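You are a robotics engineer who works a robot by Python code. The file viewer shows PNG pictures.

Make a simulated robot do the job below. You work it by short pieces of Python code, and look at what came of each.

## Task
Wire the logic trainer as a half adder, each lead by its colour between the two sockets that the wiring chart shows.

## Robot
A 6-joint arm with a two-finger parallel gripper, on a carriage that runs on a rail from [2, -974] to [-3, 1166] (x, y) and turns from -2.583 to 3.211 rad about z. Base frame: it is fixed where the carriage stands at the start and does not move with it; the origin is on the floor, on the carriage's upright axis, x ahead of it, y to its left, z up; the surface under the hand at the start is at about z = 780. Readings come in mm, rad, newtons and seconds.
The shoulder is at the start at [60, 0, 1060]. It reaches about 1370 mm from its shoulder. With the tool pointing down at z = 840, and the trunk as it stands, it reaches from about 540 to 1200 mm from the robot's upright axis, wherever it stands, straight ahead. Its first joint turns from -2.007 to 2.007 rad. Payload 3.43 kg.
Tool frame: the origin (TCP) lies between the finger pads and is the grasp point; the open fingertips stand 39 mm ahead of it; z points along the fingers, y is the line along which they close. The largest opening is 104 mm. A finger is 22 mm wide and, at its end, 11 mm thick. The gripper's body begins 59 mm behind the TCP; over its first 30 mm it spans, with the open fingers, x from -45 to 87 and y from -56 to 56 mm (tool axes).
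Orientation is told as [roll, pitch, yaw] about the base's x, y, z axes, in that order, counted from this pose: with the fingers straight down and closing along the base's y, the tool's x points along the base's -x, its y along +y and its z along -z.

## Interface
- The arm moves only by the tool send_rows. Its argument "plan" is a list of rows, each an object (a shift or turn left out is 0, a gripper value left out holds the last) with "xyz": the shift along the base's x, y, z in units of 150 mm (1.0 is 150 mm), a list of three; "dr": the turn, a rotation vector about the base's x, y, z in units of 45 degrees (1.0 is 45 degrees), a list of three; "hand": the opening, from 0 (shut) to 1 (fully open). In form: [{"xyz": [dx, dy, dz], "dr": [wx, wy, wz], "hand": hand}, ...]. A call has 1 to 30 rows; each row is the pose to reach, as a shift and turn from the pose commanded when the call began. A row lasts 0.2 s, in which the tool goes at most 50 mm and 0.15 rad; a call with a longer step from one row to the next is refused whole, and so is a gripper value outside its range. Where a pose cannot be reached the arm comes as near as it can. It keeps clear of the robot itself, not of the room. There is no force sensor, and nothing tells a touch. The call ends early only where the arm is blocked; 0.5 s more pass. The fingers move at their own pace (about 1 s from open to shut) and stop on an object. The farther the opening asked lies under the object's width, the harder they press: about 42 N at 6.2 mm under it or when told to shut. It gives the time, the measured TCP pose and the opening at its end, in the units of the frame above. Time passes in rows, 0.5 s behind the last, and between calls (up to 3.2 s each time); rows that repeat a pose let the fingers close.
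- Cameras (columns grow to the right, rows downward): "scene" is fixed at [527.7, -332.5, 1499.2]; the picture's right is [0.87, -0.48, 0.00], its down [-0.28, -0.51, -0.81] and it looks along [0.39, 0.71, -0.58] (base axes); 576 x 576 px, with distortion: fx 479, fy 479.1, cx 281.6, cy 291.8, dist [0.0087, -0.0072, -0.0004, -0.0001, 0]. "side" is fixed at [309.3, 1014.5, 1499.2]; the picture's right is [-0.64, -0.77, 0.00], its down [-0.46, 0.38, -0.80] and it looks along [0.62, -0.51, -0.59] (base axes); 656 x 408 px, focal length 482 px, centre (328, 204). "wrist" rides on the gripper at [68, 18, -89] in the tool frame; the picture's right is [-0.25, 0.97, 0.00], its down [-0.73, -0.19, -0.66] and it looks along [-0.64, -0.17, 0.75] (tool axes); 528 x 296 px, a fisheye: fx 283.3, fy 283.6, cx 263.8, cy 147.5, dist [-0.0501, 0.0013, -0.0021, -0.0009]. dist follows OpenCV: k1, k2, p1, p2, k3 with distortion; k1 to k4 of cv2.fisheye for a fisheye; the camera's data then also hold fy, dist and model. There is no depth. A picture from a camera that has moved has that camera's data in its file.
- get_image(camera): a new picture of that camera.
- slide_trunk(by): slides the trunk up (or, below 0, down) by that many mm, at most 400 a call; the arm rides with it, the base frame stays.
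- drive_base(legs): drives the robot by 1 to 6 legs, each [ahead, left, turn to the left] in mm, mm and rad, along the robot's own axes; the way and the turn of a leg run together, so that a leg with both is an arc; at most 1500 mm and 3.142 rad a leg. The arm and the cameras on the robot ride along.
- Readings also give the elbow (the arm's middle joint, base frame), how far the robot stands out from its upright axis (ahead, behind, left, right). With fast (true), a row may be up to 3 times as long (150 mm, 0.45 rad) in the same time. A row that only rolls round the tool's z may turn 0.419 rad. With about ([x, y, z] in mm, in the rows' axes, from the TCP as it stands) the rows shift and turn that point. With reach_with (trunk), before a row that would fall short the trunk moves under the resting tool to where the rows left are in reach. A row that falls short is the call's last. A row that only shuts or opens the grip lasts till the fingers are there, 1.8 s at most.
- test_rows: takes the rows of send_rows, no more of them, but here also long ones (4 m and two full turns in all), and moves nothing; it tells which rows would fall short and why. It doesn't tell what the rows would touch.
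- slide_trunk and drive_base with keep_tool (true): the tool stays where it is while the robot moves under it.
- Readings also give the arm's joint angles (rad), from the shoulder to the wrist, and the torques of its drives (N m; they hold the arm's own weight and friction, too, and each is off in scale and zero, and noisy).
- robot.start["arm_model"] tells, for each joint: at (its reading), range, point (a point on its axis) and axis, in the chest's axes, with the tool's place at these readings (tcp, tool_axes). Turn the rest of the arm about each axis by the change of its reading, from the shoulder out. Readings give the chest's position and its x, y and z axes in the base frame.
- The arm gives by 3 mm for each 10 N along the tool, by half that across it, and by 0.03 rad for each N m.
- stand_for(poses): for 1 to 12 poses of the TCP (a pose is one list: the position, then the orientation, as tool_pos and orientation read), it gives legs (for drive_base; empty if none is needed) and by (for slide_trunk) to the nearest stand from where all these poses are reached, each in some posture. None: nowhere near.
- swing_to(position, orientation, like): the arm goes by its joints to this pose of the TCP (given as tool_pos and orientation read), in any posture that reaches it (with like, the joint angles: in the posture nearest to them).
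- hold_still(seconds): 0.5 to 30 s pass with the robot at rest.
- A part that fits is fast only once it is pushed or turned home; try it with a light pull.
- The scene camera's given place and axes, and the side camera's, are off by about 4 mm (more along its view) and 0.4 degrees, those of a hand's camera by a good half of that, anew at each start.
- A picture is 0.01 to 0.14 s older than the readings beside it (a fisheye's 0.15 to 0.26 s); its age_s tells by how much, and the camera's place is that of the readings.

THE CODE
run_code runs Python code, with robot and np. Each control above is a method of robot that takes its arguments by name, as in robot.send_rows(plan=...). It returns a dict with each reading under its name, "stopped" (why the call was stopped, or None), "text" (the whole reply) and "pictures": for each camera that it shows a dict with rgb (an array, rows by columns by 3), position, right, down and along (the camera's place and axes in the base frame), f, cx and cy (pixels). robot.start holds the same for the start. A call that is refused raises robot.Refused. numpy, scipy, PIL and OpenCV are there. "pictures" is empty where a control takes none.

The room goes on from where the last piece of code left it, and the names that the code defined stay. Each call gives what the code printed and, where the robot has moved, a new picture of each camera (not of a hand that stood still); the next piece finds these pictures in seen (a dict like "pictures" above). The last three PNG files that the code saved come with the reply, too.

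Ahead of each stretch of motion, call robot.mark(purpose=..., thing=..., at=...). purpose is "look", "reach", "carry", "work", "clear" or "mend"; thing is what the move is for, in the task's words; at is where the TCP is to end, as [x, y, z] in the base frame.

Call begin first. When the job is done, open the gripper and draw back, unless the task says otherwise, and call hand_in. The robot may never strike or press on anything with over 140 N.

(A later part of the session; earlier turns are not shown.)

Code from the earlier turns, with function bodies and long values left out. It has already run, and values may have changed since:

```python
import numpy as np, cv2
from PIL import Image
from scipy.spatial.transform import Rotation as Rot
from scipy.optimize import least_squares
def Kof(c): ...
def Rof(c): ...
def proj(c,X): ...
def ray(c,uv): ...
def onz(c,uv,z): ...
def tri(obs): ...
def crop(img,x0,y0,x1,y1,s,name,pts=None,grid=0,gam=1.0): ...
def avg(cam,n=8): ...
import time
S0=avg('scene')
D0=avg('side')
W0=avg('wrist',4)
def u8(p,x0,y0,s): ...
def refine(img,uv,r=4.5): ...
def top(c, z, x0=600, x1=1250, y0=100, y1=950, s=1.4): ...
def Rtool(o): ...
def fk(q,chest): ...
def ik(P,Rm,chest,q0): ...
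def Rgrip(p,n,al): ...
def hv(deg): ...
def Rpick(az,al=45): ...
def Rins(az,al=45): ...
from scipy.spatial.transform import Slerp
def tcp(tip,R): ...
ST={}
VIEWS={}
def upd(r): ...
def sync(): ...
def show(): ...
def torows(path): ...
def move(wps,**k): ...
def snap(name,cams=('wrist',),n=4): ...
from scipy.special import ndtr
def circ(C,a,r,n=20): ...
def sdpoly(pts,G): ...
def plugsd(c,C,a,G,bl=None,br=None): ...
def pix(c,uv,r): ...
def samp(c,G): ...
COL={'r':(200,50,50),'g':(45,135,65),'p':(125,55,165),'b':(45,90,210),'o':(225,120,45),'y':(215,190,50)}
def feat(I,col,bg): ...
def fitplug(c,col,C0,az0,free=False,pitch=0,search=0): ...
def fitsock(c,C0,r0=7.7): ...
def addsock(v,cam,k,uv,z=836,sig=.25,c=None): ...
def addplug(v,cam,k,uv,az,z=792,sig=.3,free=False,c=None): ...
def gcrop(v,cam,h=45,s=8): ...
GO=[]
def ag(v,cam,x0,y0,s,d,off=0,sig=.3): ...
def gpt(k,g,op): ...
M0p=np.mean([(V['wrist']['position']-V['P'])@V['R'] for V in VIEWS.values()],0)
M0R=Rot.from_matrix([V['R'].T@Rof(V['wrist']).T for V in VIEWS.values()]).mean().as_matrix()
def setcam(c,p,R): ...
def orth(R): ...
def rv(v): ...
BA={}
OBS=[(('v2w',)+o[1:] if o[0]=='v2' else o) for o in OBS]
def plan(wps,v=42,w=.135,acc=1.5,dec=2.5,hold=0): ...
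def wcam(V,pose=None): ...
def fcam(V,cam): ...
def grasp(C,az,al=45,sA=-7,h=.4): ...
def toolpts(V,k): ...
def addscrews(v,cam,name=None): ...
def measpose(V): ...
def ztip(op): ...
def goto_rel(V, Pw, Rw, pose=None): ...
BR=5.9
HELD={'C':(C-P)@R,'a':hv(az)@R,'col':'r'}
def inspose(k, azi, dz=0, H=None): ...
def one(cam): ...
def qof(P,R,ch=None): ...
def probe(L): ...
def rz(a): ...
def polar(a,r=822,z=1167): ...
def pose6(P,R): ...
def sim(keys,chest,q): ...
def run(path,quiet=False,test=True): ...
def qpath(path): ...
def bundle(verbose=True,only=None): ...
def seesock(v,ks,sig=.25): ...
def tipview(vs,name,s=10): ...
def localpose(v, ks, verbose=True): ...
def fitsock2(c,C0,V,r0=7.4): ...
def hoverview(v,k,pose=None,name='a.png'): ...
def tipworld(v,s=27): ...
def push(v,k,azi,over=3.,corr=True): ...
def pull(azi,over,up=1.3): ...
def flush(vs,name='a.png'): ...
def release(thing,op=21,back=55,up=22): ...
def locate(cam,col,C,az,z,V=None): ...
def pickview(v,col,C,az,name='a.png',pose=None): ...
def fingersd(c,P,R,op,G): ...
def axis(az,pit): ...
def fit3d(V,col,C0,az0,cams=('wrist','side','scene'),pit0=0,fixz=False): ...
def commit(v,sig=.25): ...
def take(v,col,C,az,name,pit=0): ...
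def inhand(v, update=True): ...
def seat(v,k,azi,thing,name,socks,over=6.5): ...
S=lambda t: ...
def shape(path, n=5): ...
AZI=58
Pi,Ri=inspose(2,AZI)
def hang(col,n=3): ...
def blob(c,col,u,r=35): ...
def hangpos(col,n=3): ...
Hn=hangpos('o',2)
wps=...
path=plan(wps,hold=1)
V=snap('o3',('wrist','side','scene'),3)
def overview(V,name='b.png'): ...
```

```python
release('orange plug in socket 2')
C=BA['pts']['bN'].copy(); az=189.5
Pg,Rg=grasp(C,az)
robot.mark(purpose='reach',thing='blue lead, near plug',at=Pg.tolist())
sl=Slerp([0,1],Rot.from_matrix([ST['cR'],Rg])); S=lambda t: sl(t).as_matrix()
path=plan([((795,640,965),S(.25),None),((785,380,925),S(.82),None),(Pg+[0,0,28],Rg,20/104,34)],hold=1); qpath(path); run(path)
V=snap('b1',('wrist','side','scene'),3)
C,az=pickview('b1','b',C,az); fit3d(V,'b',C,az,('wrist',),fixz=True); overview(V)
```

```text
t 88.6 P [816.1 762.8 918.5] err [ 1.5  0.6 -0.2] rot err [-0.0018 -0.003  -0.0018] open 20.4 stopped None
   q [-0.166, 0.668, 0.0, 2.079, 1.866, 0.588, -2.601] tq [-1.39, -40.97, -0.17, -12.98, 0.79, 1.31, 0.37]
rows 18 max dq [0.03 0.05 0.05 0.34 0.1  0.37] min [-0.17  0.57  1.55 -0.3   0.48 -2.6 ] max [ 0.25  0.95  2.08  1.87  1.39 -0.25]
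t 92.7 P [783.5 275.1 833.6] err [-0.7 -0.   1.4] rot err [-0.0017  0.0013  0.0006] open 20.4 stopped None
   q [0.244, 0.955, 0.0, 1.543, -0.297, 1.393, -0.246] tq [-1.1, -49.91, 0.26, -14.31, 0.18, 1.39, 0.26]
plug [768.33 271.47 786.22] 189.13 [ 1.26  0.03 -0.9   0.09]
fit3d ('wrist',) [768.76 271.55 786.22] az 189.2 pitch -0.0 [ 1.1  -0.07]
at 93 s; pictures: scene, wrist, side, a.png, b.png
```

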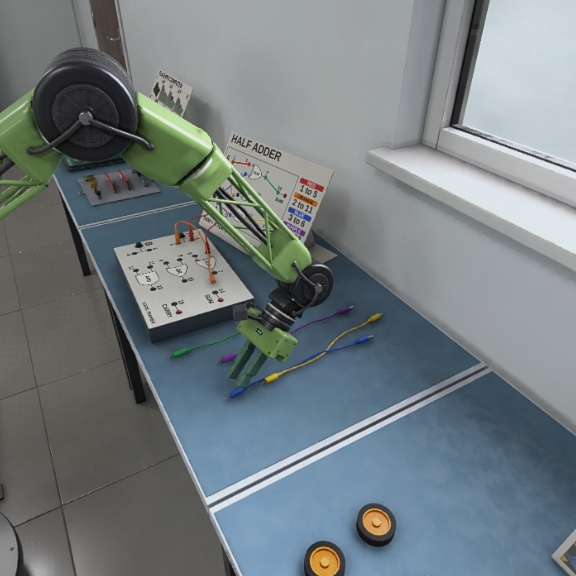

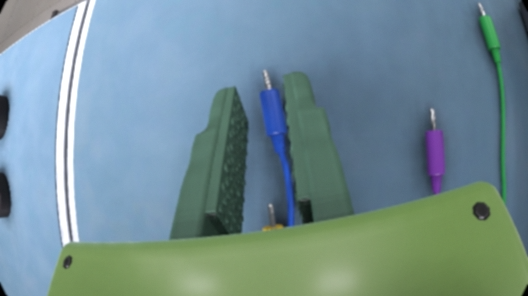

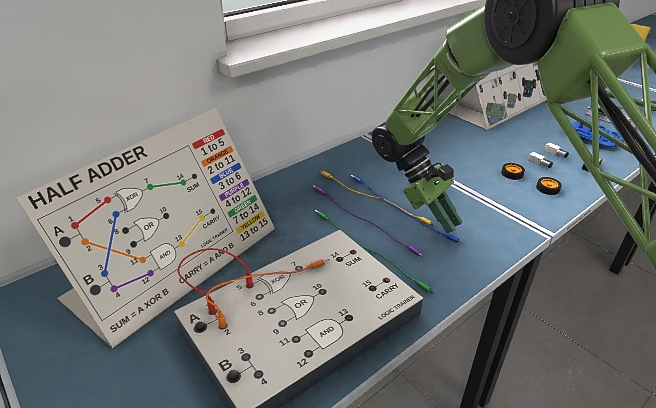

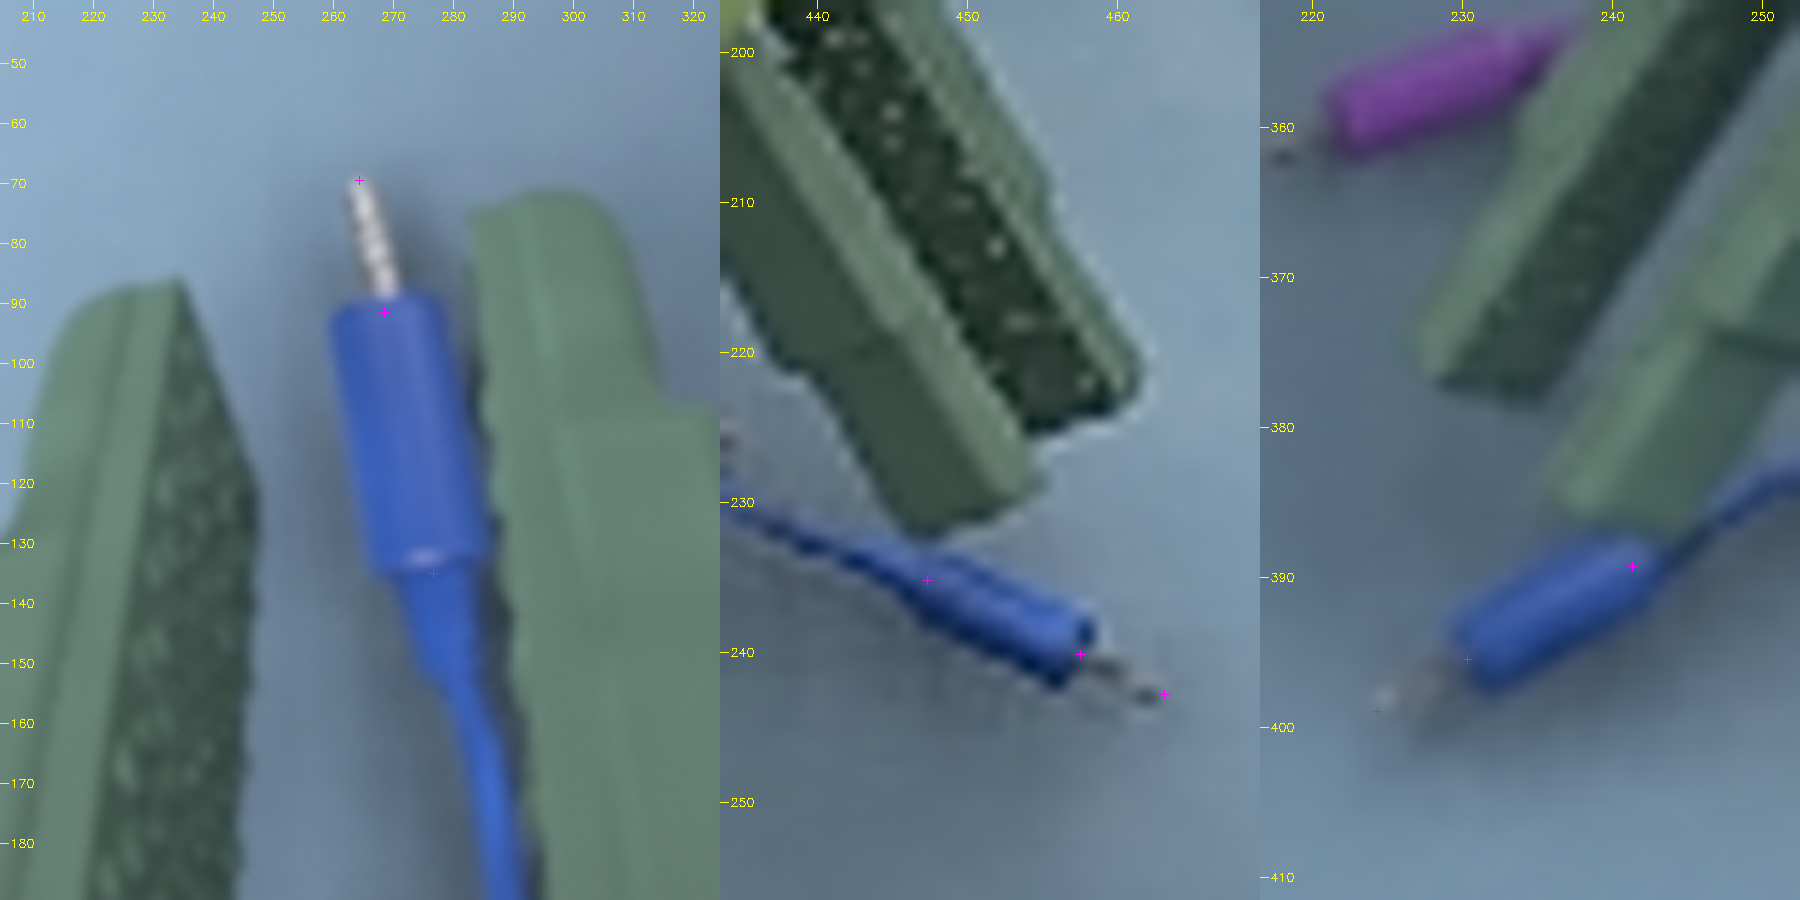

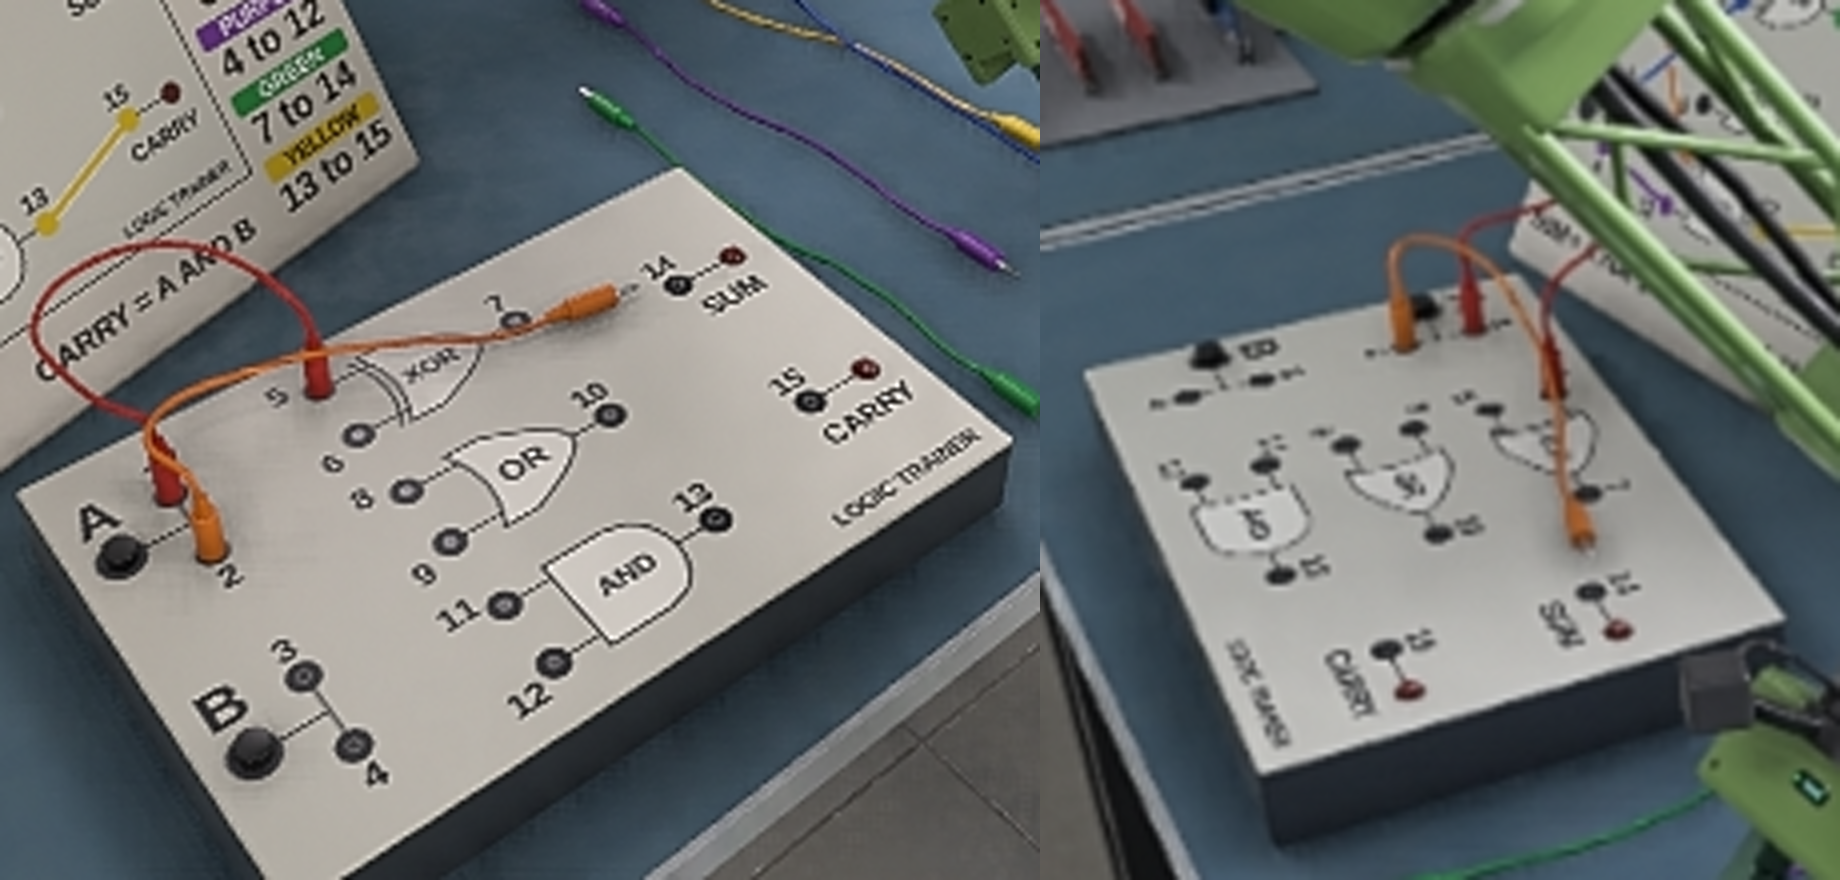

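```python
def fixheld(v):
    inhand(v); HELD['C']=HELD['C']+HELD['a']*.4; HELD['C'][1]=.25
take('b1','b',C,az,'b2'); fixheld('b2')
assert 10<ST['open']<13
AZI=68; Pi,Ri=inspose(3,AZI)
robot.mark(purpose='carry',thing='blue lead, first plug to socket 3',at=Pi.tolist())
path=shape(plan([(ST['cP']+[25,5,70],Rpick(az,48),None,45),((918,280,1000),Rpick(az,70),None,47),((1028,268,1080),Rpick(az,88),None,42),((1025,272,1130),Rpick(az,90),None,28),((880,400,1160),Rpick(190,90),None,47),((706,550,1145),Rpick(190,91),None,47)],acc=.5,dec=.5))
qpath(path); run(path)
wps=[((702,564,1125),Rpick(191,93),None,22),((712,608,1085),Rpick(203,99),None,26),((733,690,1020),Rpick(226,116),None,32),(Pi-14*hv(AZI)+[0,0,52],Ri,None,32),(Pi+[0,0,19],Ri,None,16)]
path=plan(wps,hold=1); qpath(path); run(path)
V=snap('b3',('wrist','side','scene'),3); inhand('b3',False); localpose('b3',[3,4,9]); hoverview('b3',3); overview(V)
```

```text
shift [ -0.1  -1.1 -29.6]
t 94.5 P [785.9 272.4 804.1] err [ 1.8 -1.6  1.5] rot err [ 0.0012 -0.0019  0.0009] open 12.2 stopped None
   q [0.25, 0.988, 0.0, 1.541, -0.291, 1.361, -0.241] tq [-1.4, -50.14, -0.1, -13.81, 0.48, 1.23, 0.33]
dz -0.84 {'C': array([-1.17269408,  0.        , 23.06787814]), 'a': array([0.70968371, 0.        , 0.70452043]), 'col': 'b', 'n': array([-0.7045194 , -0.00248068,  0.70968039])}
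b2 in hand: along 0.06 side -0.02 1.11
rows 28 max dq [0.03 0.06 0.11 0.03 0.05 0.03] min [-0.04  0.31  0.99 -0.29  0.89 -0.41] max [ 0.25  0.99  1.93  0.    1.4  -0.14]
t 100.6 P [ 705.6  550.3 1144.6] err [-0.4  0.3 -0.4] rot err [0.0006 0.0026 0.0035] open 12.2 stopped None
   q [-0.045, 0.309, 0.0, 1.929, 0.005, 0.887, -0.141] tq [-0.79, -27.93, -0.46, -20.11, 0.63, 0.25, 0.35]
rows 17 max dq [0.02 0.05 0.04 0.35 0.1  0.43] min [-0.2   0.31  1.93  0.    0.33 -2.76] max [-0.04  0.71  2.17  1.87  0.89 -0.14]
t 105.2 P [759.8 798.2 877.9] err [1.2 0.4 0.3] rot err [ 0.0009 -0.0004 -0.0048] open 12.2 stopped None
   q [-0.209, 0.709, 0.0, 2.152, 1.873, 0.667, -2.758] tq [-1.55, -40.2, 0.2, -9.56, 0.64, 1.31, 0.28]
b3 in hand: along -1.01 side 0.02 1.29
  sock 3 [-1.55 -1.24] [-0.13  1.03  0.03]
  sock 4 [-0.65 -1.3 ] [-0.14  1.06  0.03]
  sock 9 [-2.26  1.01] [-0.1   0.89  0.03]
  pose corr [ 0.19 -1.42  1.43 -0.46 -0.06  0.49] res [ 0.9  0.4  0.6  0.5 -1.7  0.6]
tip - socket [ 1.56 -0.79  6.46] front z 20.46 axis [-0.     0.001 -1.   ]
at 105 s; pictures: scene, wrist, side, a.png, b.png
```

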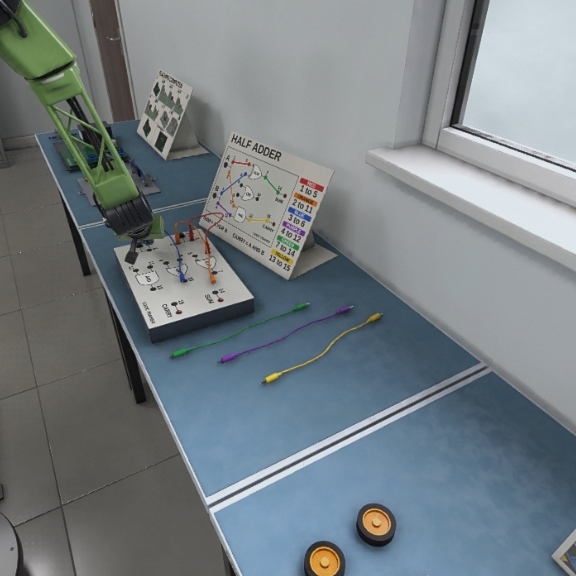

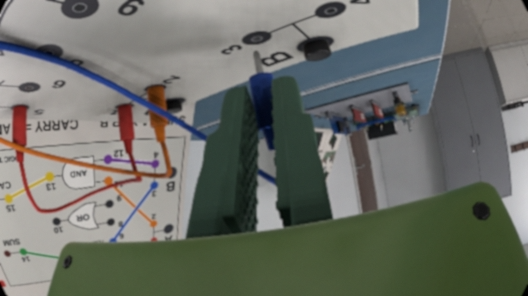

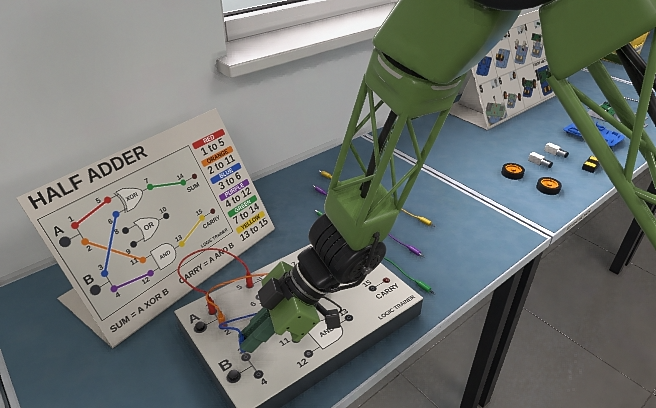

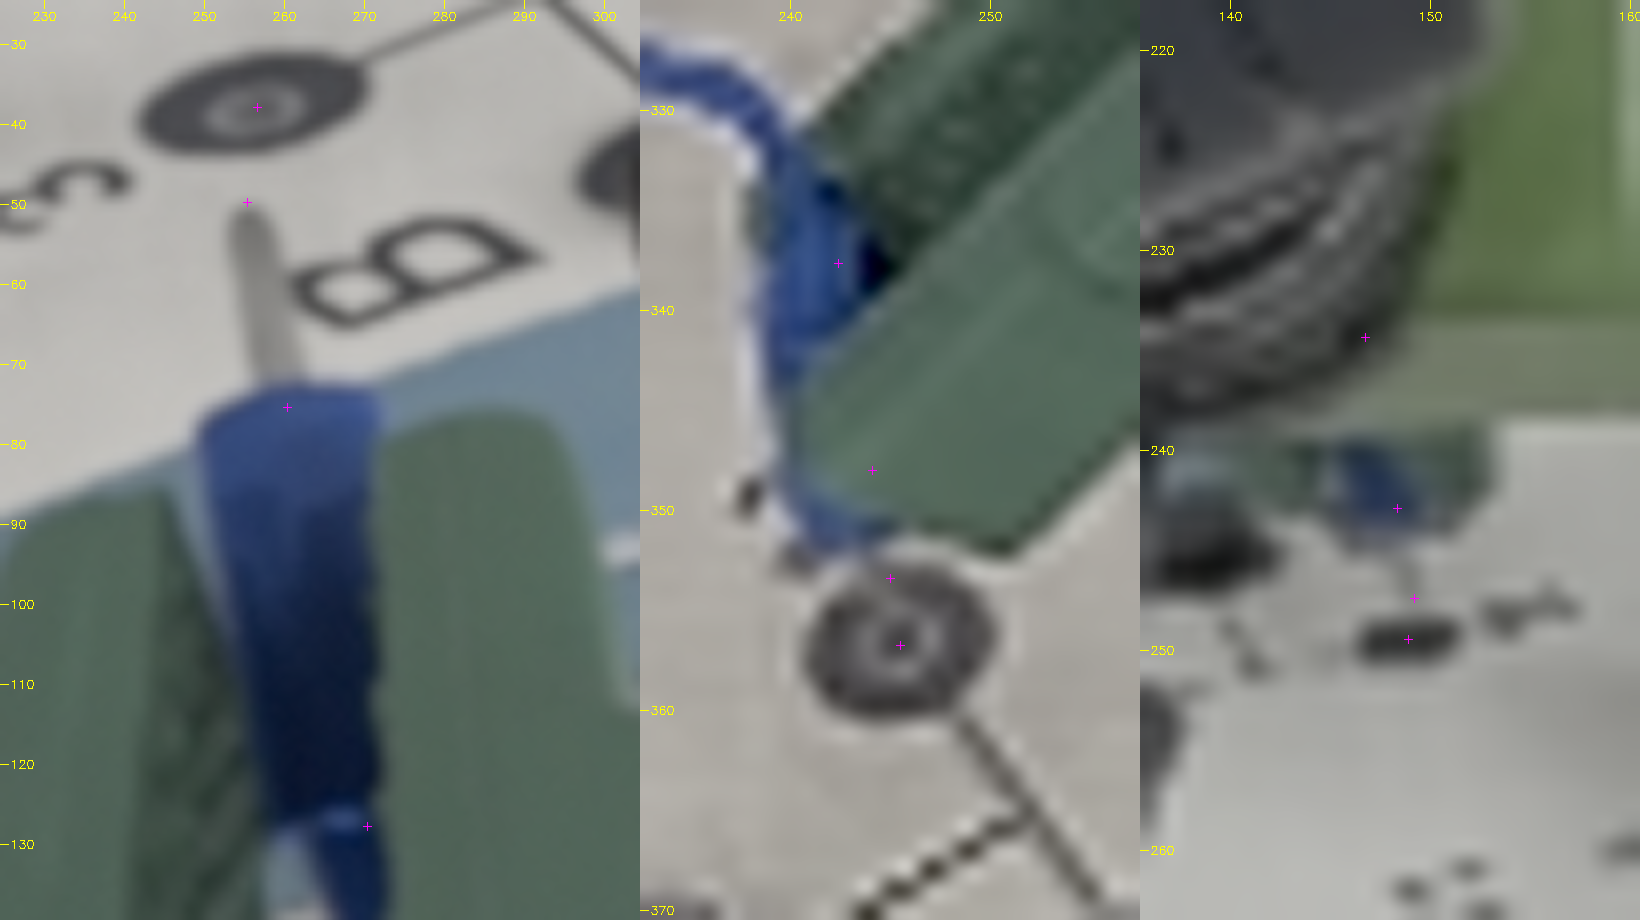

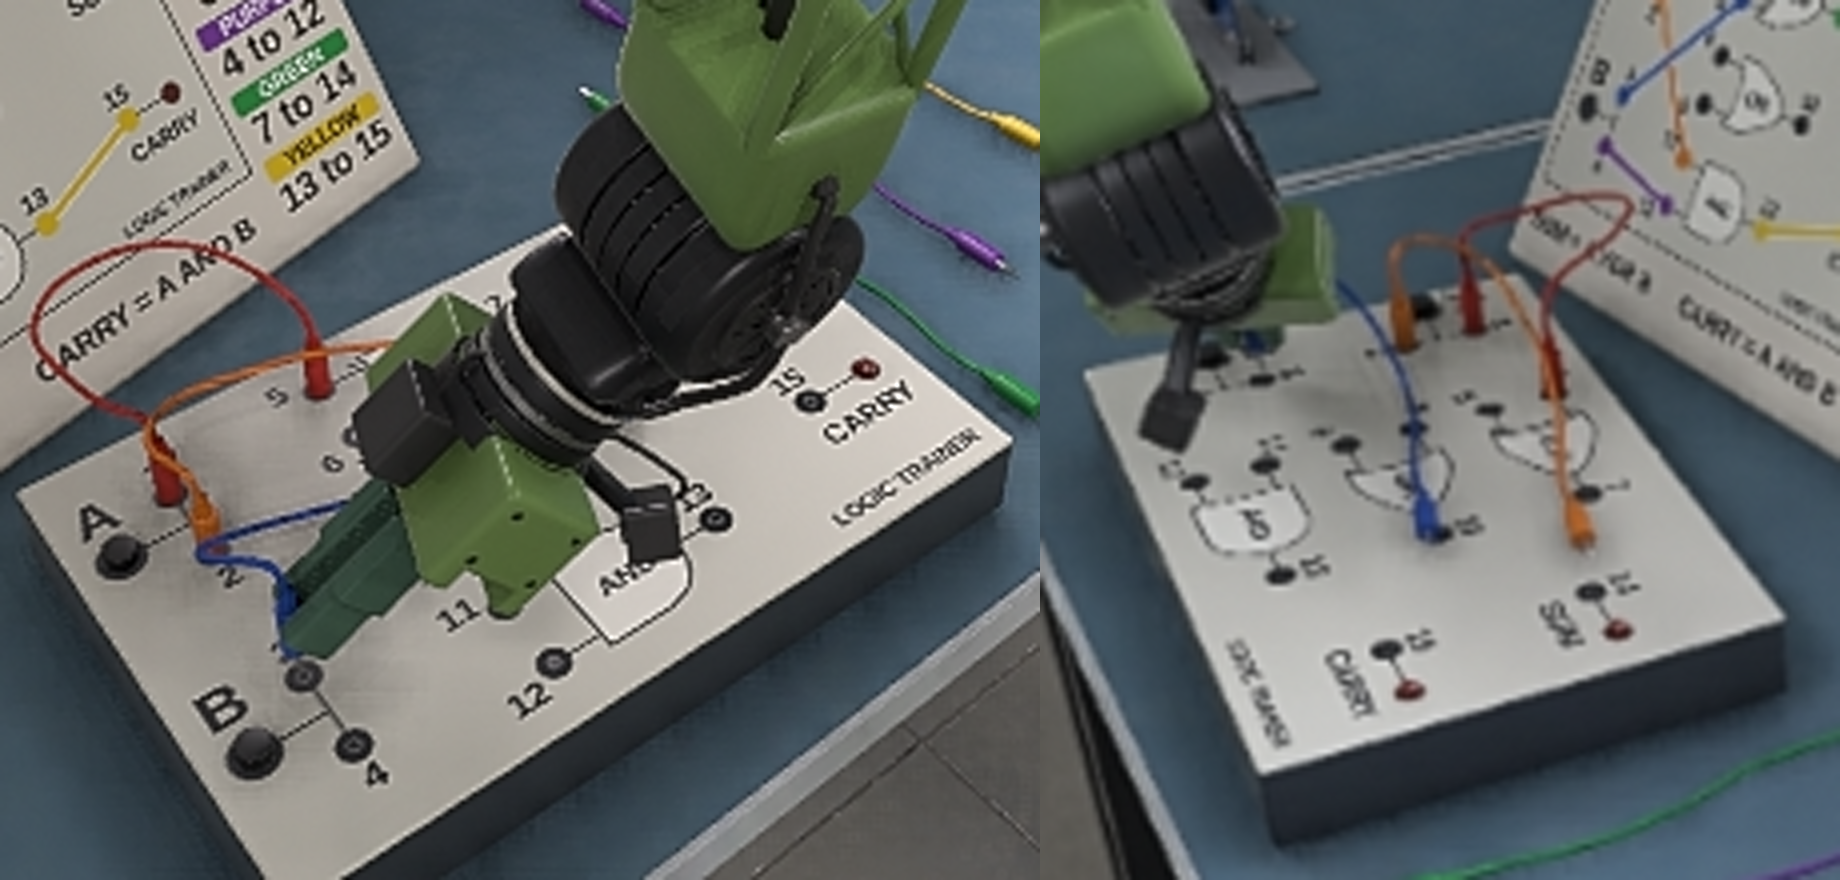

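```python
localpose('b3',[3,4,9,6])
for v in('r11','o3','b3'): commit(v); addscrews(v,'side')
t=time.time(); bundle(only=['r5','r11','o3','b3']); print(time.time()-t); ZT=BA['zs']+BR; ZP=BA['zp']
for v in('b3',):
    VIEWS[v]['pose']=BA['pose'][v]; hoverview(v,3); V=VIEWS[v]; c=V['wrist']; R2=orth(Rof(c).T)@M0R.T; print(V['P'],c['position']-R2@M0p,BA['pose'][v][0],ST['cP'])
for v in('b1','b2'):
    V=VIEWS[v]; c=V['wrist']; R2=orth(Rof(c).T)@M0R.T; print(v,V['P'],c['position']-R2@M0p)
print(addscrews('b1','side'),addscrews('b2','side'))
```

```text
sock 3 [-1.55 -1.24] [-0.13  1.03  0.03]
  sock 4 [-0.65 -1.3 ] [-0.14  1.06  0.03]
  sock 9 [-2.26  1.01] [-0.1   0.89  0.03]
  sock 6 [-3.85  0.99] [-0.22  0.94  0.02]
  pose corr [ 0.17 -1.46  1.45 -0.48 -0.07  0.33] res [ 0.9  0.4  0.5  0.5 -1.5  0.7 -0.4 -0. ]
r11 side [('S++l', [0.17, 0.68]), ('S++h', [0.18, 0.45]), ('S-+l', [-0.13, 0.67]), ('S-+h', [0.05, 0.6])]
o3 side [('S++l', [-0.01, 0.47]), ('S-+l', [-0.04, 0.7])]
b3 side [('S++l', [0.66, 0.29]), ('S++h', [0.88, 0.1]), ('S-+l', [0.7, 0.15]), ('S-+h', [1.03, 0.03])]
r5 wrist rms 0.10 ; r11 wrist rms 0.09 ; o3 wrist rms 0.14 ; b3 wrist rms 0.10 ; r5 side rms 0.23 ; r11 side rms 0.11 ; o3 side rms 0.15 ; b3 side rms 0.31 ; 
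mount [-0.3, -0.2, -0.7, 1.1, -1.8, 0.8] sd [0.2, 0.2, 0.4, 1.2, 1.4, 1.1]
poses {'b3': [0.2, -1.2, 1.3, -0.3, -4.3, -0.7], 'o3': [-0.2, 0.0, -0.2, 0.3, -0.0, 0.3], 'r11': [-0.3, 0.4, -0.2, -0.5, -0.4, 0.1], 'r5': [-0.4, -0.5, -0.0, 0.4, 0.2, 0.7]}
g [10.6, 0.8, 39.0, 26.8]
zs 829.7 zp 786.0 [0.34 0.5 ]
{1: [884.8, 808.7], 10: [796.8, 627.0], 11: [741.3, 729.4], 12: [705.3, 730.8], 13: [719.1, 630.2], 14: [843.5, 545.0], 15: [743.8, 549.2], 2: [844.8, 810.5], 3: [764.4, 813.3], 4: [724.8, 814.8], 5: [897.0, 723.2], 6: [860.9, 724.6], 7: [874.9, 624.3], 8: [819.2, 726.2], 9: [782.4, 728.3]}
9.247863531112671
tip - socket [ 2.15 -0.12  6.29] front z 20.29 axis [ 0.004  0.001 -1.   ]
[759.8 798.2 877.9] [759.91894823 798.71630508 877.23803091] [760.1336231  797.18037723 878.87453989] [758.5875728  797.79735579 877.56028716]
b1 [783.5 275.1 833.6] [783.95721893 274.98745438 834.0018616 ]
b2 [785.9 272.4 804.1] [784.76914319 273.09227676 802.62900101]
b1 side [('F+h', [-0.58, -0.34])]
b2 side [('S-+h', [-0.45, -0.12])]
None None
at 105 s; pictures: a.png
```

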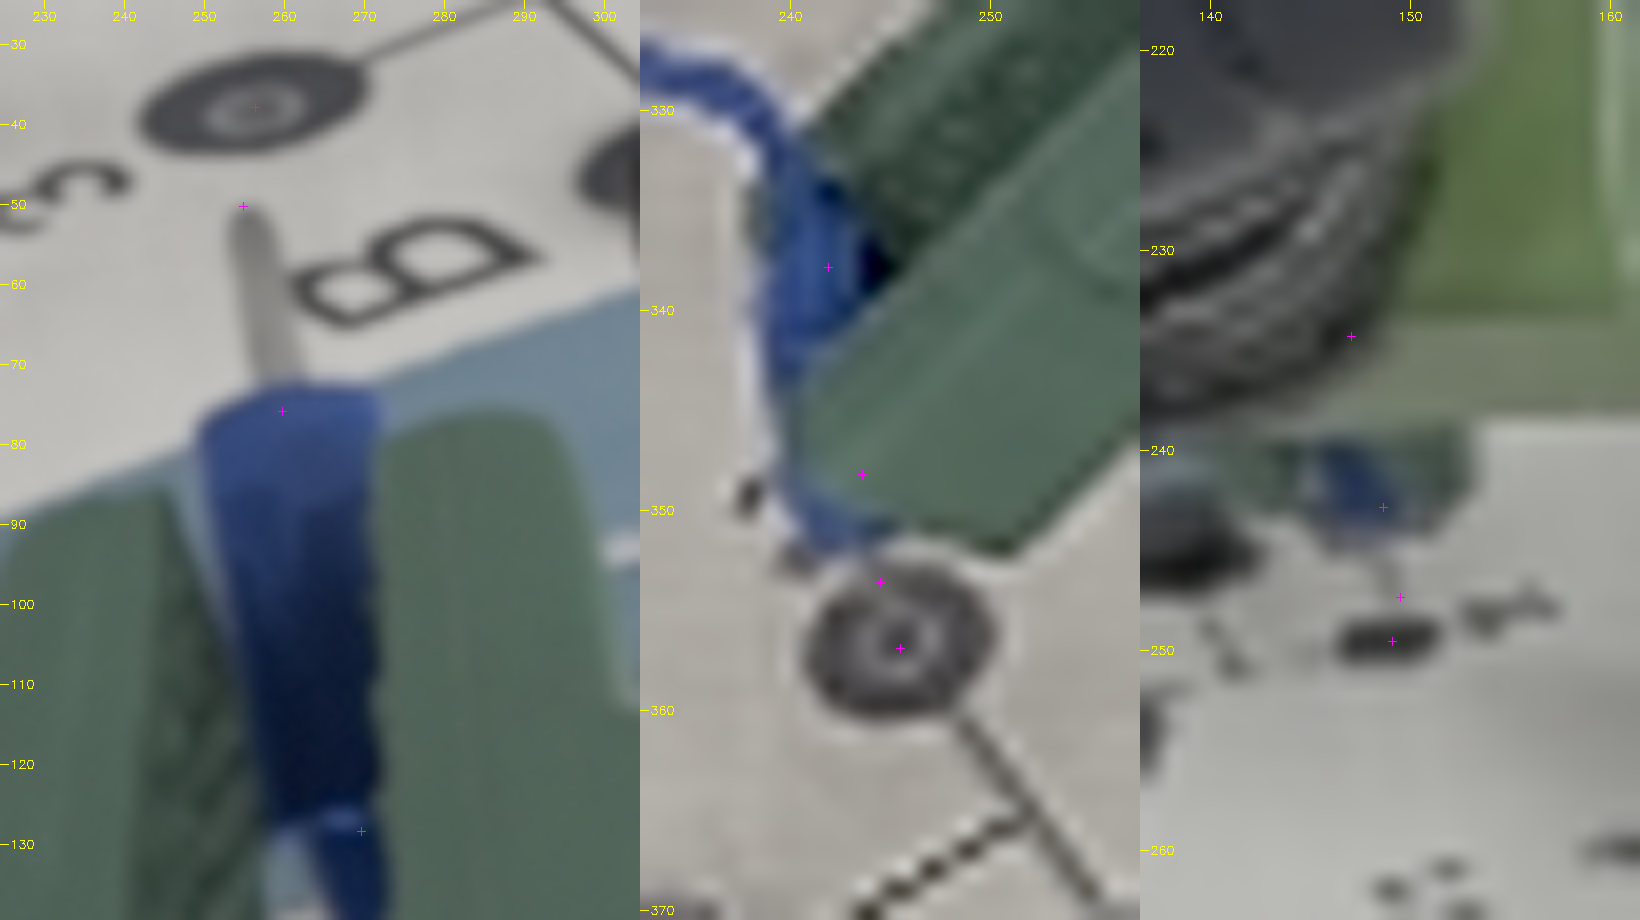

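```python
V=snap('b3x',('wrist','side'),3); print(V['wrist']['age_s'],V['wrist']['position'],VIEWS['b3']['wrist']['position'])
localpose('b3x',[3,4,9,6]); print(VIEWS['b3']['socks'],VIEWS['b3x']['socks']); addscrews('b3x','side')
print([ (g[2],g[3]) for g in GO if g[0] in('b3','b3x')])
```

```text
0.229 [701.5 702.7 891.9] [701.5 702.7 891.9]
  sock 3 [-1.74 -1.04] [-0.15  1.03  0.03]
  sock 4 [-0.87 -0.86] [-0.19  1.05  0.03]
  sock 9 [-2.19  0.66] [-0.13  0.89  0.03]
  sock 6 [-4.38  0.83] [-0.22  0.94  0.02]
  pose corr [ 0.51 -1.13  1.19 -0.68 -0.77  0.01] res [ 0.4  0.5  0.4 -0.2 -0.4  0.3 -0.9  1. ]
{3: array([256.40176432,  37.80398138]), 4: array([329.99634158,   9.79973151]), 9: array([79.34942125,  6.64028679]), 6: array([28.94110482, 87.05728361])} {3: array([256.39860528,  37.80373003]), 4: array([329.99848107,   9.79692175]), 9: array([79.3454747 ,  6.65228127]), 6: array([28.94410184, 87.06018528])}
b3x side [('S++l', [0.84, -0.41]), ('S++h', [0.92, -0.53]), ('S-+l', [0.82, -0.45]), ('S-+h', [1.1, -0.57])]
[('S++l', array([302.18952342, 333.84091152])), ('S++h', array([313.56553541, 323.14684276])), ('S-+l', array([287.42569023, 327.68035709])), ('S-+h', array([299.07111748, 316.72707627])), ('S++l', array([302.27282478, 333.79407369])), ('S++h', array([313.56630702, 323.14456839])), ('S-+l', array([287.40850255, 327.69280176])), ('S-+h', array([299.05029524, 316.71895695]))]
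at 105 s; pictures: none, as the robot has not moved
```

```python
GO=[g for g in GO if g[0]!='b3x']
def bundle(verbose=True,only=None):
    from scipy.sparse import lil_matrix
    vs=sorted({o[0] for o in OBS+GO}); pk=sorted({o[2] for o in OBS},key=str)
    x0=np.concatenate([np.array(a,float) for a in [np.zeros(18),np.zeros(6*len(vs)),BA['g'],[BA['zs'],BA['zp']]]+[BA['pts'][k][:2] for k in pk]]); MP={v:measpose(VIEWS[v]) for v in vs}
    SG=np.array([[8,8,8,20,20,20] if VIEWS[v].get('loose') else [.75,.75,.65,1.6,1.6,1.6] for v in vs])
    grp={}
    for o in OBS: grp.setdefault((o[0],o[1]),[]).append(('w',)+o[2:])
    for o in GO: grp.setdefault((o[0],o[1]),[]).append(('g',)+o[2:])
    RS,RD=orth(Rof(S0).T),orth(Rof(D0).T); n=18+6*len(vs)
    def unpack(x):
        B={'scene':setcam(S0,S0['position']+x[0:3],rv(x[3:6]/1000)@RS),'side':setcam(D0,D0['position']+x[6:9],rv(x[9:12]/1000)@RD),'Mp':M0p+x[12:15],'MR':rv(x[15:18]/1000)@M0R}
        X=x[18:n].reshape(-1,6); RR=Rot.from_rotvec(X[:,3:]/1000).as_matrix()
        B['pose']={v:(MP[v][0]+X[i,:3],RR[i]@MP[v][1]) for i,v in enumerate(vs)}
        B['g']=x[n:n+12]; B['zs'],B['zp']=x[n+12:n+14]
        B['pts']={k:np.r_[x[n+14+2*i:n+16+2*i],B['zs'] if isinstance(k,int) else B['zp']] for i,k in enumerate(pk)}
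        return B
    def res(x,det=False):
        B=unpack(x); r=[x[0:3]/4,x[3:6]/5,x[6:9]/4,x[9:12]/5,x[12:15]/2,x[15:18]/3,(x[18:n].reshape(-1,6)/SG).ravel(),(B['g'][8:11]-[11,0,39])/[.4,.5,.5]]
        for (v,cam),L in grp.items():
            P,R=B['pose'][v]; c=B[cam] if cam!='wrist' else setcam(W0,P+R@B['Mp'],R@B['MR'])
            X=[B['pts'][l[1]] if l[0]=='w' else P+R@gpt(l[1],B['g'],VIEWS[v]['open']) for l in L]
            e=proj(c,X)-np.array([l[2] for l in L]); r.append((e/np.array([l[3] for l in L])[:,None]).ravel())
            if det and (only is None or v in only): print(v,cam,'rms %.2f'%np.sqrt((e**2).mean()),{l[1]:np.round(a,1).tolist() for l,a in zip(L,e) if np.abs(a).max()>2*l[3]} or '',end='; ')
        return np.concatenate(r)
    s=least_squares(res,x0,loss='soft_l1',f_scale=3,x_scale='jac',max_nfev=10); BA.update(unpack(s.x))
    sd=np.sqrt(np.diag(np.linalg.pinv(s.jac.T@s.jac)))
    if verbose:
        res(s.x,True); print('\nmount',np.round(s.x[12:18],1).tolist(),'sd',np.round(sd[12:18],1).tolist()); print('poses',{v:a for v,a in zip(vs,np.round(s.x[18:n].reshape(-1,6),1).tolist()) if only is None or v in only}); print('g',np.round(BA['g'][8:],1).tolist())
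        print('zs %.1f zp %.1f'%(BA['zs'],BA['zp']),np.round(sd[n+12:n+14],2)); print({k:np.round(p[:2],1).tolist() for k,p in BA['pts'].items() if isinstance(k,int)})
bundle(only=['r4','r5','r7','r9','r11','o3','b3','b1','b2']); ZT=BA['zs']+BR; ZP=BA['zp']
def findscrews(v,cam):
    n=len(GO); import io,contextlib
    with contextlib.redirect_stdout(io.StringIO()): addscrews(v,cam)
    out=GO[n:]; del GO[n:]; return out
def localpose(v,ks,verbose=True):
    V=VIEWS[v]; P0,R0_=measpose(V); c=wcam(V); U=[]
    for k in ks:
        C,inf=fitsock2(c,BA['pts'][k],V); U.append(proj(c,C)[0])
        if verbose: print('  sock',k,np.round(C-BA['pts'][k],2)[:2],np.round(inf,2),end=';')
    scr=findscrews(v,'side') if 'side' in V else []
    def res(x):
        P,R=P0+x[:3],rv(x[3:]/1000)@R0_; cc=wcam(V,(P,R))
        r=[x/[.8,.8,.65,1.6,1.6,1.6],((proj(cc,[BA['pts'][k] for k in ks])-U)/np.array([.25]+[.45]*(len(ks)-1))[:,None]).ravel()]
        if scr: r.append((proj(BA['side'],[P+R@gpt(g[2],BA['g'],0) for g in scr])-[g[3] for g in scr]).ravel()/.45)
        return np.concatenate(r)
    s=least_squares(res,np.zeros(6),loss='soft_l1',f_scale=3); V['pose']=(P0+s.x[:3],rv(s.x[3:]/1000)@R0_); V['socks']=dict(zip(ks,U))
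    if verbose: print('\n  pose corr',np.round(s.x,2),'res',np.round(s.fun[6:],1).tolist())
    return V['pose']
def fitpin(v,update=True):
    V=VIEWS[v]; c=setcam(V['wrist'],BA['Mp'],BA['MR']); C0,a=HELD['C'],HELD['a']
    def sd(p,G): return sdpoly(proj(c,np.vstack([circ(C0+[0,p[1],0]+a*(p[0]+s),a,r) for s,r in((27,.5),(26.3,1.2),(24.5,1.6),(10,1.6))])),G)
    e=proj(c,[C0+a*29,C0+a*16.5]); G=pix(c,e,8); t=((G-e[1])@(e[0]-e[1])); G=G[(sd([0,0],G)<3)&(t>0)]; F=samp(c,G).mean(1)/255
    def res(p):
        M=ndtr(-sd(p,G)/1.05); A=np.c_[M,M*(G[:,1]-60),np.ones(len(M)),G[:,1]-60]; return A@np.linalg.lstsq(A,F,rcond=None)[0]-F
    s=least_squares(res,[0,0],loss='soft_l1',f_scale=.02,bounds=([-2,-1.2],[2,1.2])); print(v,'pin: along %.2f side %.2f rms %.3f'%(*s.x,np.std(s.fun)))
    if update: HELD['C']=C0+[0,s.x[1],0]
    return s.x
fitpin('b3'); localpose('b3',[3,4,9,6]); hoverview('b3',3); print(HELD)
```

```text
r4 wrist rms 0.06 ; r5 wrist rms 0.11 ; r7 wrist rms 0.08 ; r9 wrist rms 0.06 ; r11 wrist rms 0.08 ; o3 wrist rms 0.14 ; b3 wrist rms 0.14 ; r4 side rms 0.11 ; r9 side rms 0.09 ; r9 scene rms 0.20 ; r5 side rms 0.21 ; r11 side rms 0.11 ; o3 side rms 0.16 ; b3 side rms 0.29 ; b1 side rms 0.18 ; b2 side rms 0.12 ; 
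mount [-0.3, -0.2, -0.7, 1.1, -2.1, 0.6] sd [0.2, 0.2, 0.4, 1.2, 1.4, 1.2]
poses {'b1': [0.6, 0.2, 0.3, 0.0, 0.2, -0.1], 'b2': [0.4, 0.2, 0.1, -0.0, 0.1, -0.1], 'b3': [0.2, -1.2, 1.3, -1.0, -4.8, -1.2], 'o3': [-0.1, 0.1, -0.2, 0.6, 0.1, 0.6], 'r11': [-0.4, 0.5, -0.1, -0.7, -0.2, 0.3], 'r4': [0.7, -0.7, 0.7, 0.1, -0.6, 0.5], 'r5': [-0.4, -0.5, 0.0, 0.5, 0.4, 1.3], 'r7': [0.3, -0.1, 0.4, -0.8, -0.6, 0.4], 'r9': [0.2, 0.6, 0.1, 1.1, -0.4, -1.6]}
g [10.6, 0.8, 39.0, 26.8]
zs 829.8 zp 786.1 [0.39 0.52]
{1: [884.7, 808.7], 10: [796.8, 626.9], 11: [741.3, 729.3], 12: [705.3, 730.7], 13: [719.1, 630.2], 14: [843.4, 545.0], 15: [743.7, 549.2], 2: [844.8, 810.4], 3: [764.4, 813.2], 4: [724.8, 814.6], 5: [897.0, 723.3], 6: [860.8, 724.7], 7: [874.9, 624.2], 8: [819.1, 726.1], 9: [782.4, 728.2]}
b3 pin: along -0.33 side 0.32 rms 0.074
  sock 3 [-1.79 -1.09] [-0.16  1.03  0.03];  sock 4 [-0.91 -0.92] [-0.2   1.05  0.03];  sock 9 [-2.33  0.63] [-0.14  0.89  0.03];  sock 6 [-4.52  0.75] [-0.23  0.94  0.02];
  pose corr [ 0.32 -1.23  1.31 -0.31 -2.81 -0.22] res [-0.2, 0.3, -0.1, 0.1, -0.2, 0.6, -0.3, 0.2, -0.7, -0.9, -0.5, -1.2, -1.1, -0.9]
tip - socket [1.95 0.15 6.19] front z 20.19 axis [ 0.002  0.001 -1.   ]
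{'C': array([-0.84616069,  0.5698499 , 23.39203584]), 'a': array([0.70968371, 0.        , 0.70452043]), 'col': 'b', 'n': array([-0.7045194 , -0.00248068,  0.70968039])}
at 105 s; pictures: a.png
```

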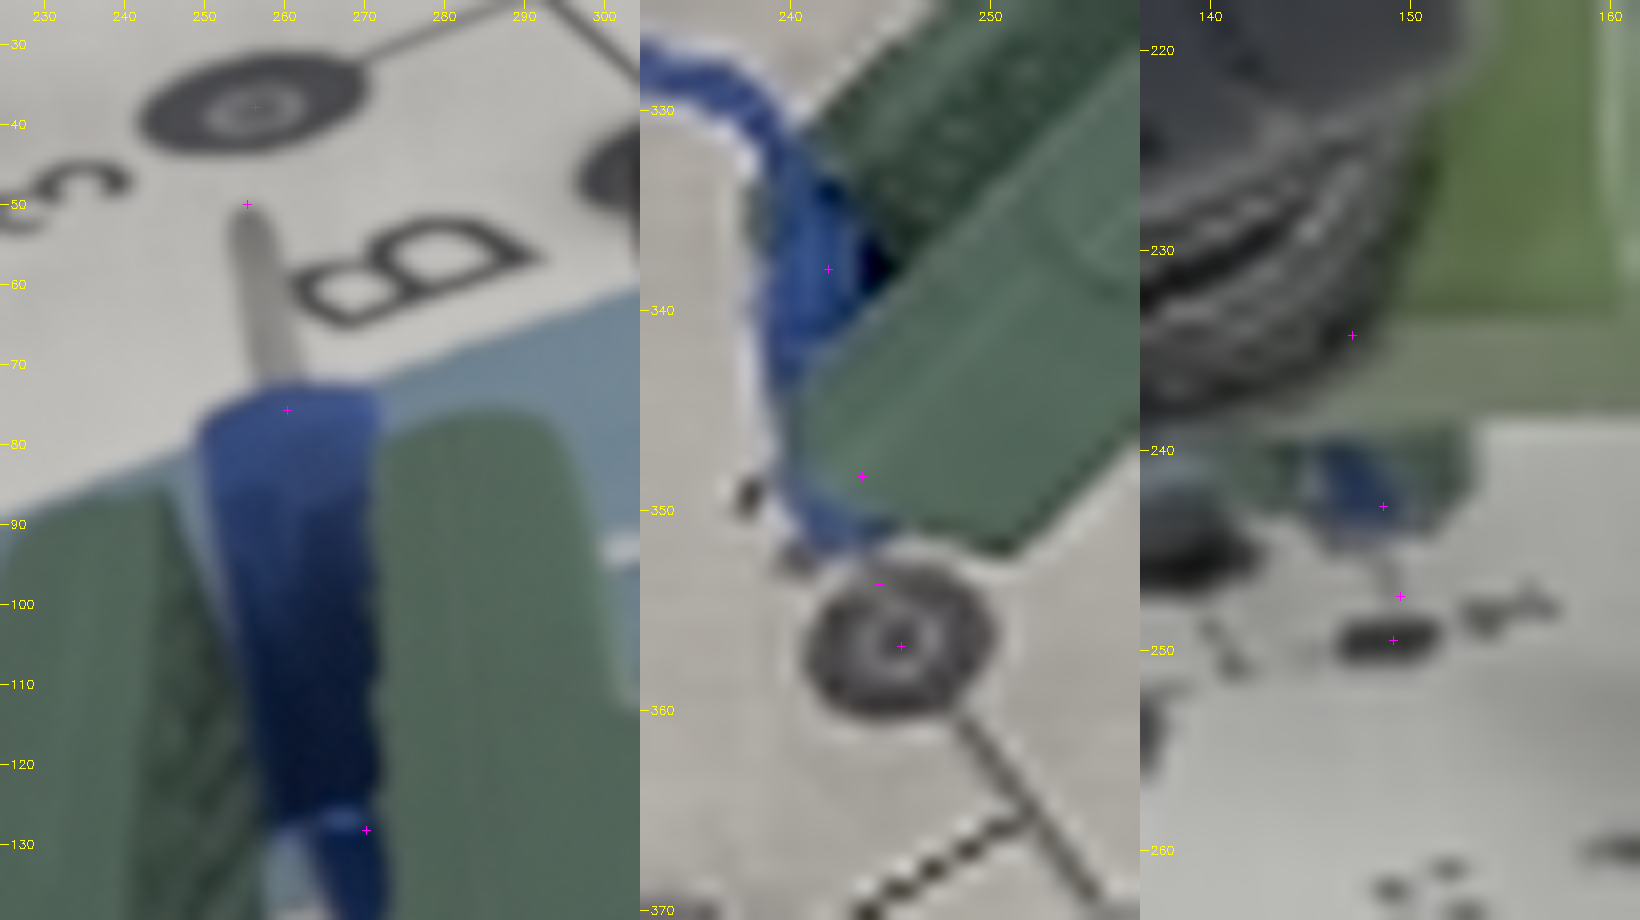

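```python
def centre(v,k,name,socks,gap=2.5):
    e=tipworld(v)-BA['pts'][k]; P1=ST['cP']-np.r_[e[:2],e[2]-gap]
    run([(P1,ST['cR'],None)]*2); snap(name,('wrist','side'),3); localpose(name,socks); hoverview(name,k,name='c.png')
    return tipworld(name)-BA['pts'][k]
e=centre('b3',3,'b4',[3,4,9,6])
if np.hypot(*e[:2])<.8: seat('b4',3,AZI,'blue plug into socket 3','b5',[4,9,6])
```

```text
t 105.7 P [756.8 797.  874.6] err [ 0.2 -0.6  0.7] rot err [ 0.0033  0.0002 -0.0004] open 12.2 stopped None
   q [-0.208, 0.712, 0.0, 2.155, 1.88, 0.67, -2.77] tq [-1.26, -41.09, -0.3, -9.69, 0.76, 1.24, 0.36]
  sock 3 [-5.04 -4.5 ] [-0.29  1.06  0.03];  sock 4 [-3.52 -4.45] [-0.29  1.05  0.03];  sock 9 [-5.96 -1.5 ] [-0.26  0.88  0.03];  sock 6 [ 4.77 -1.11] [1.   2.   0.06];
  pose corr [ 2.78  0.62  1.95  2.02 -0.91  1.9 ] res [-0.7, 1.2, 0.4, 0.5, -1.7, 2.2, 5.1, -17.4, -2.4, -2.8, -3.1, -2.3]
tip - socket [1.11 1.08 3.85] front z 17.85 axis [-0.     0.004 -1.   ]
at 106 s; pictures: scene, wrist, side, c.png
```

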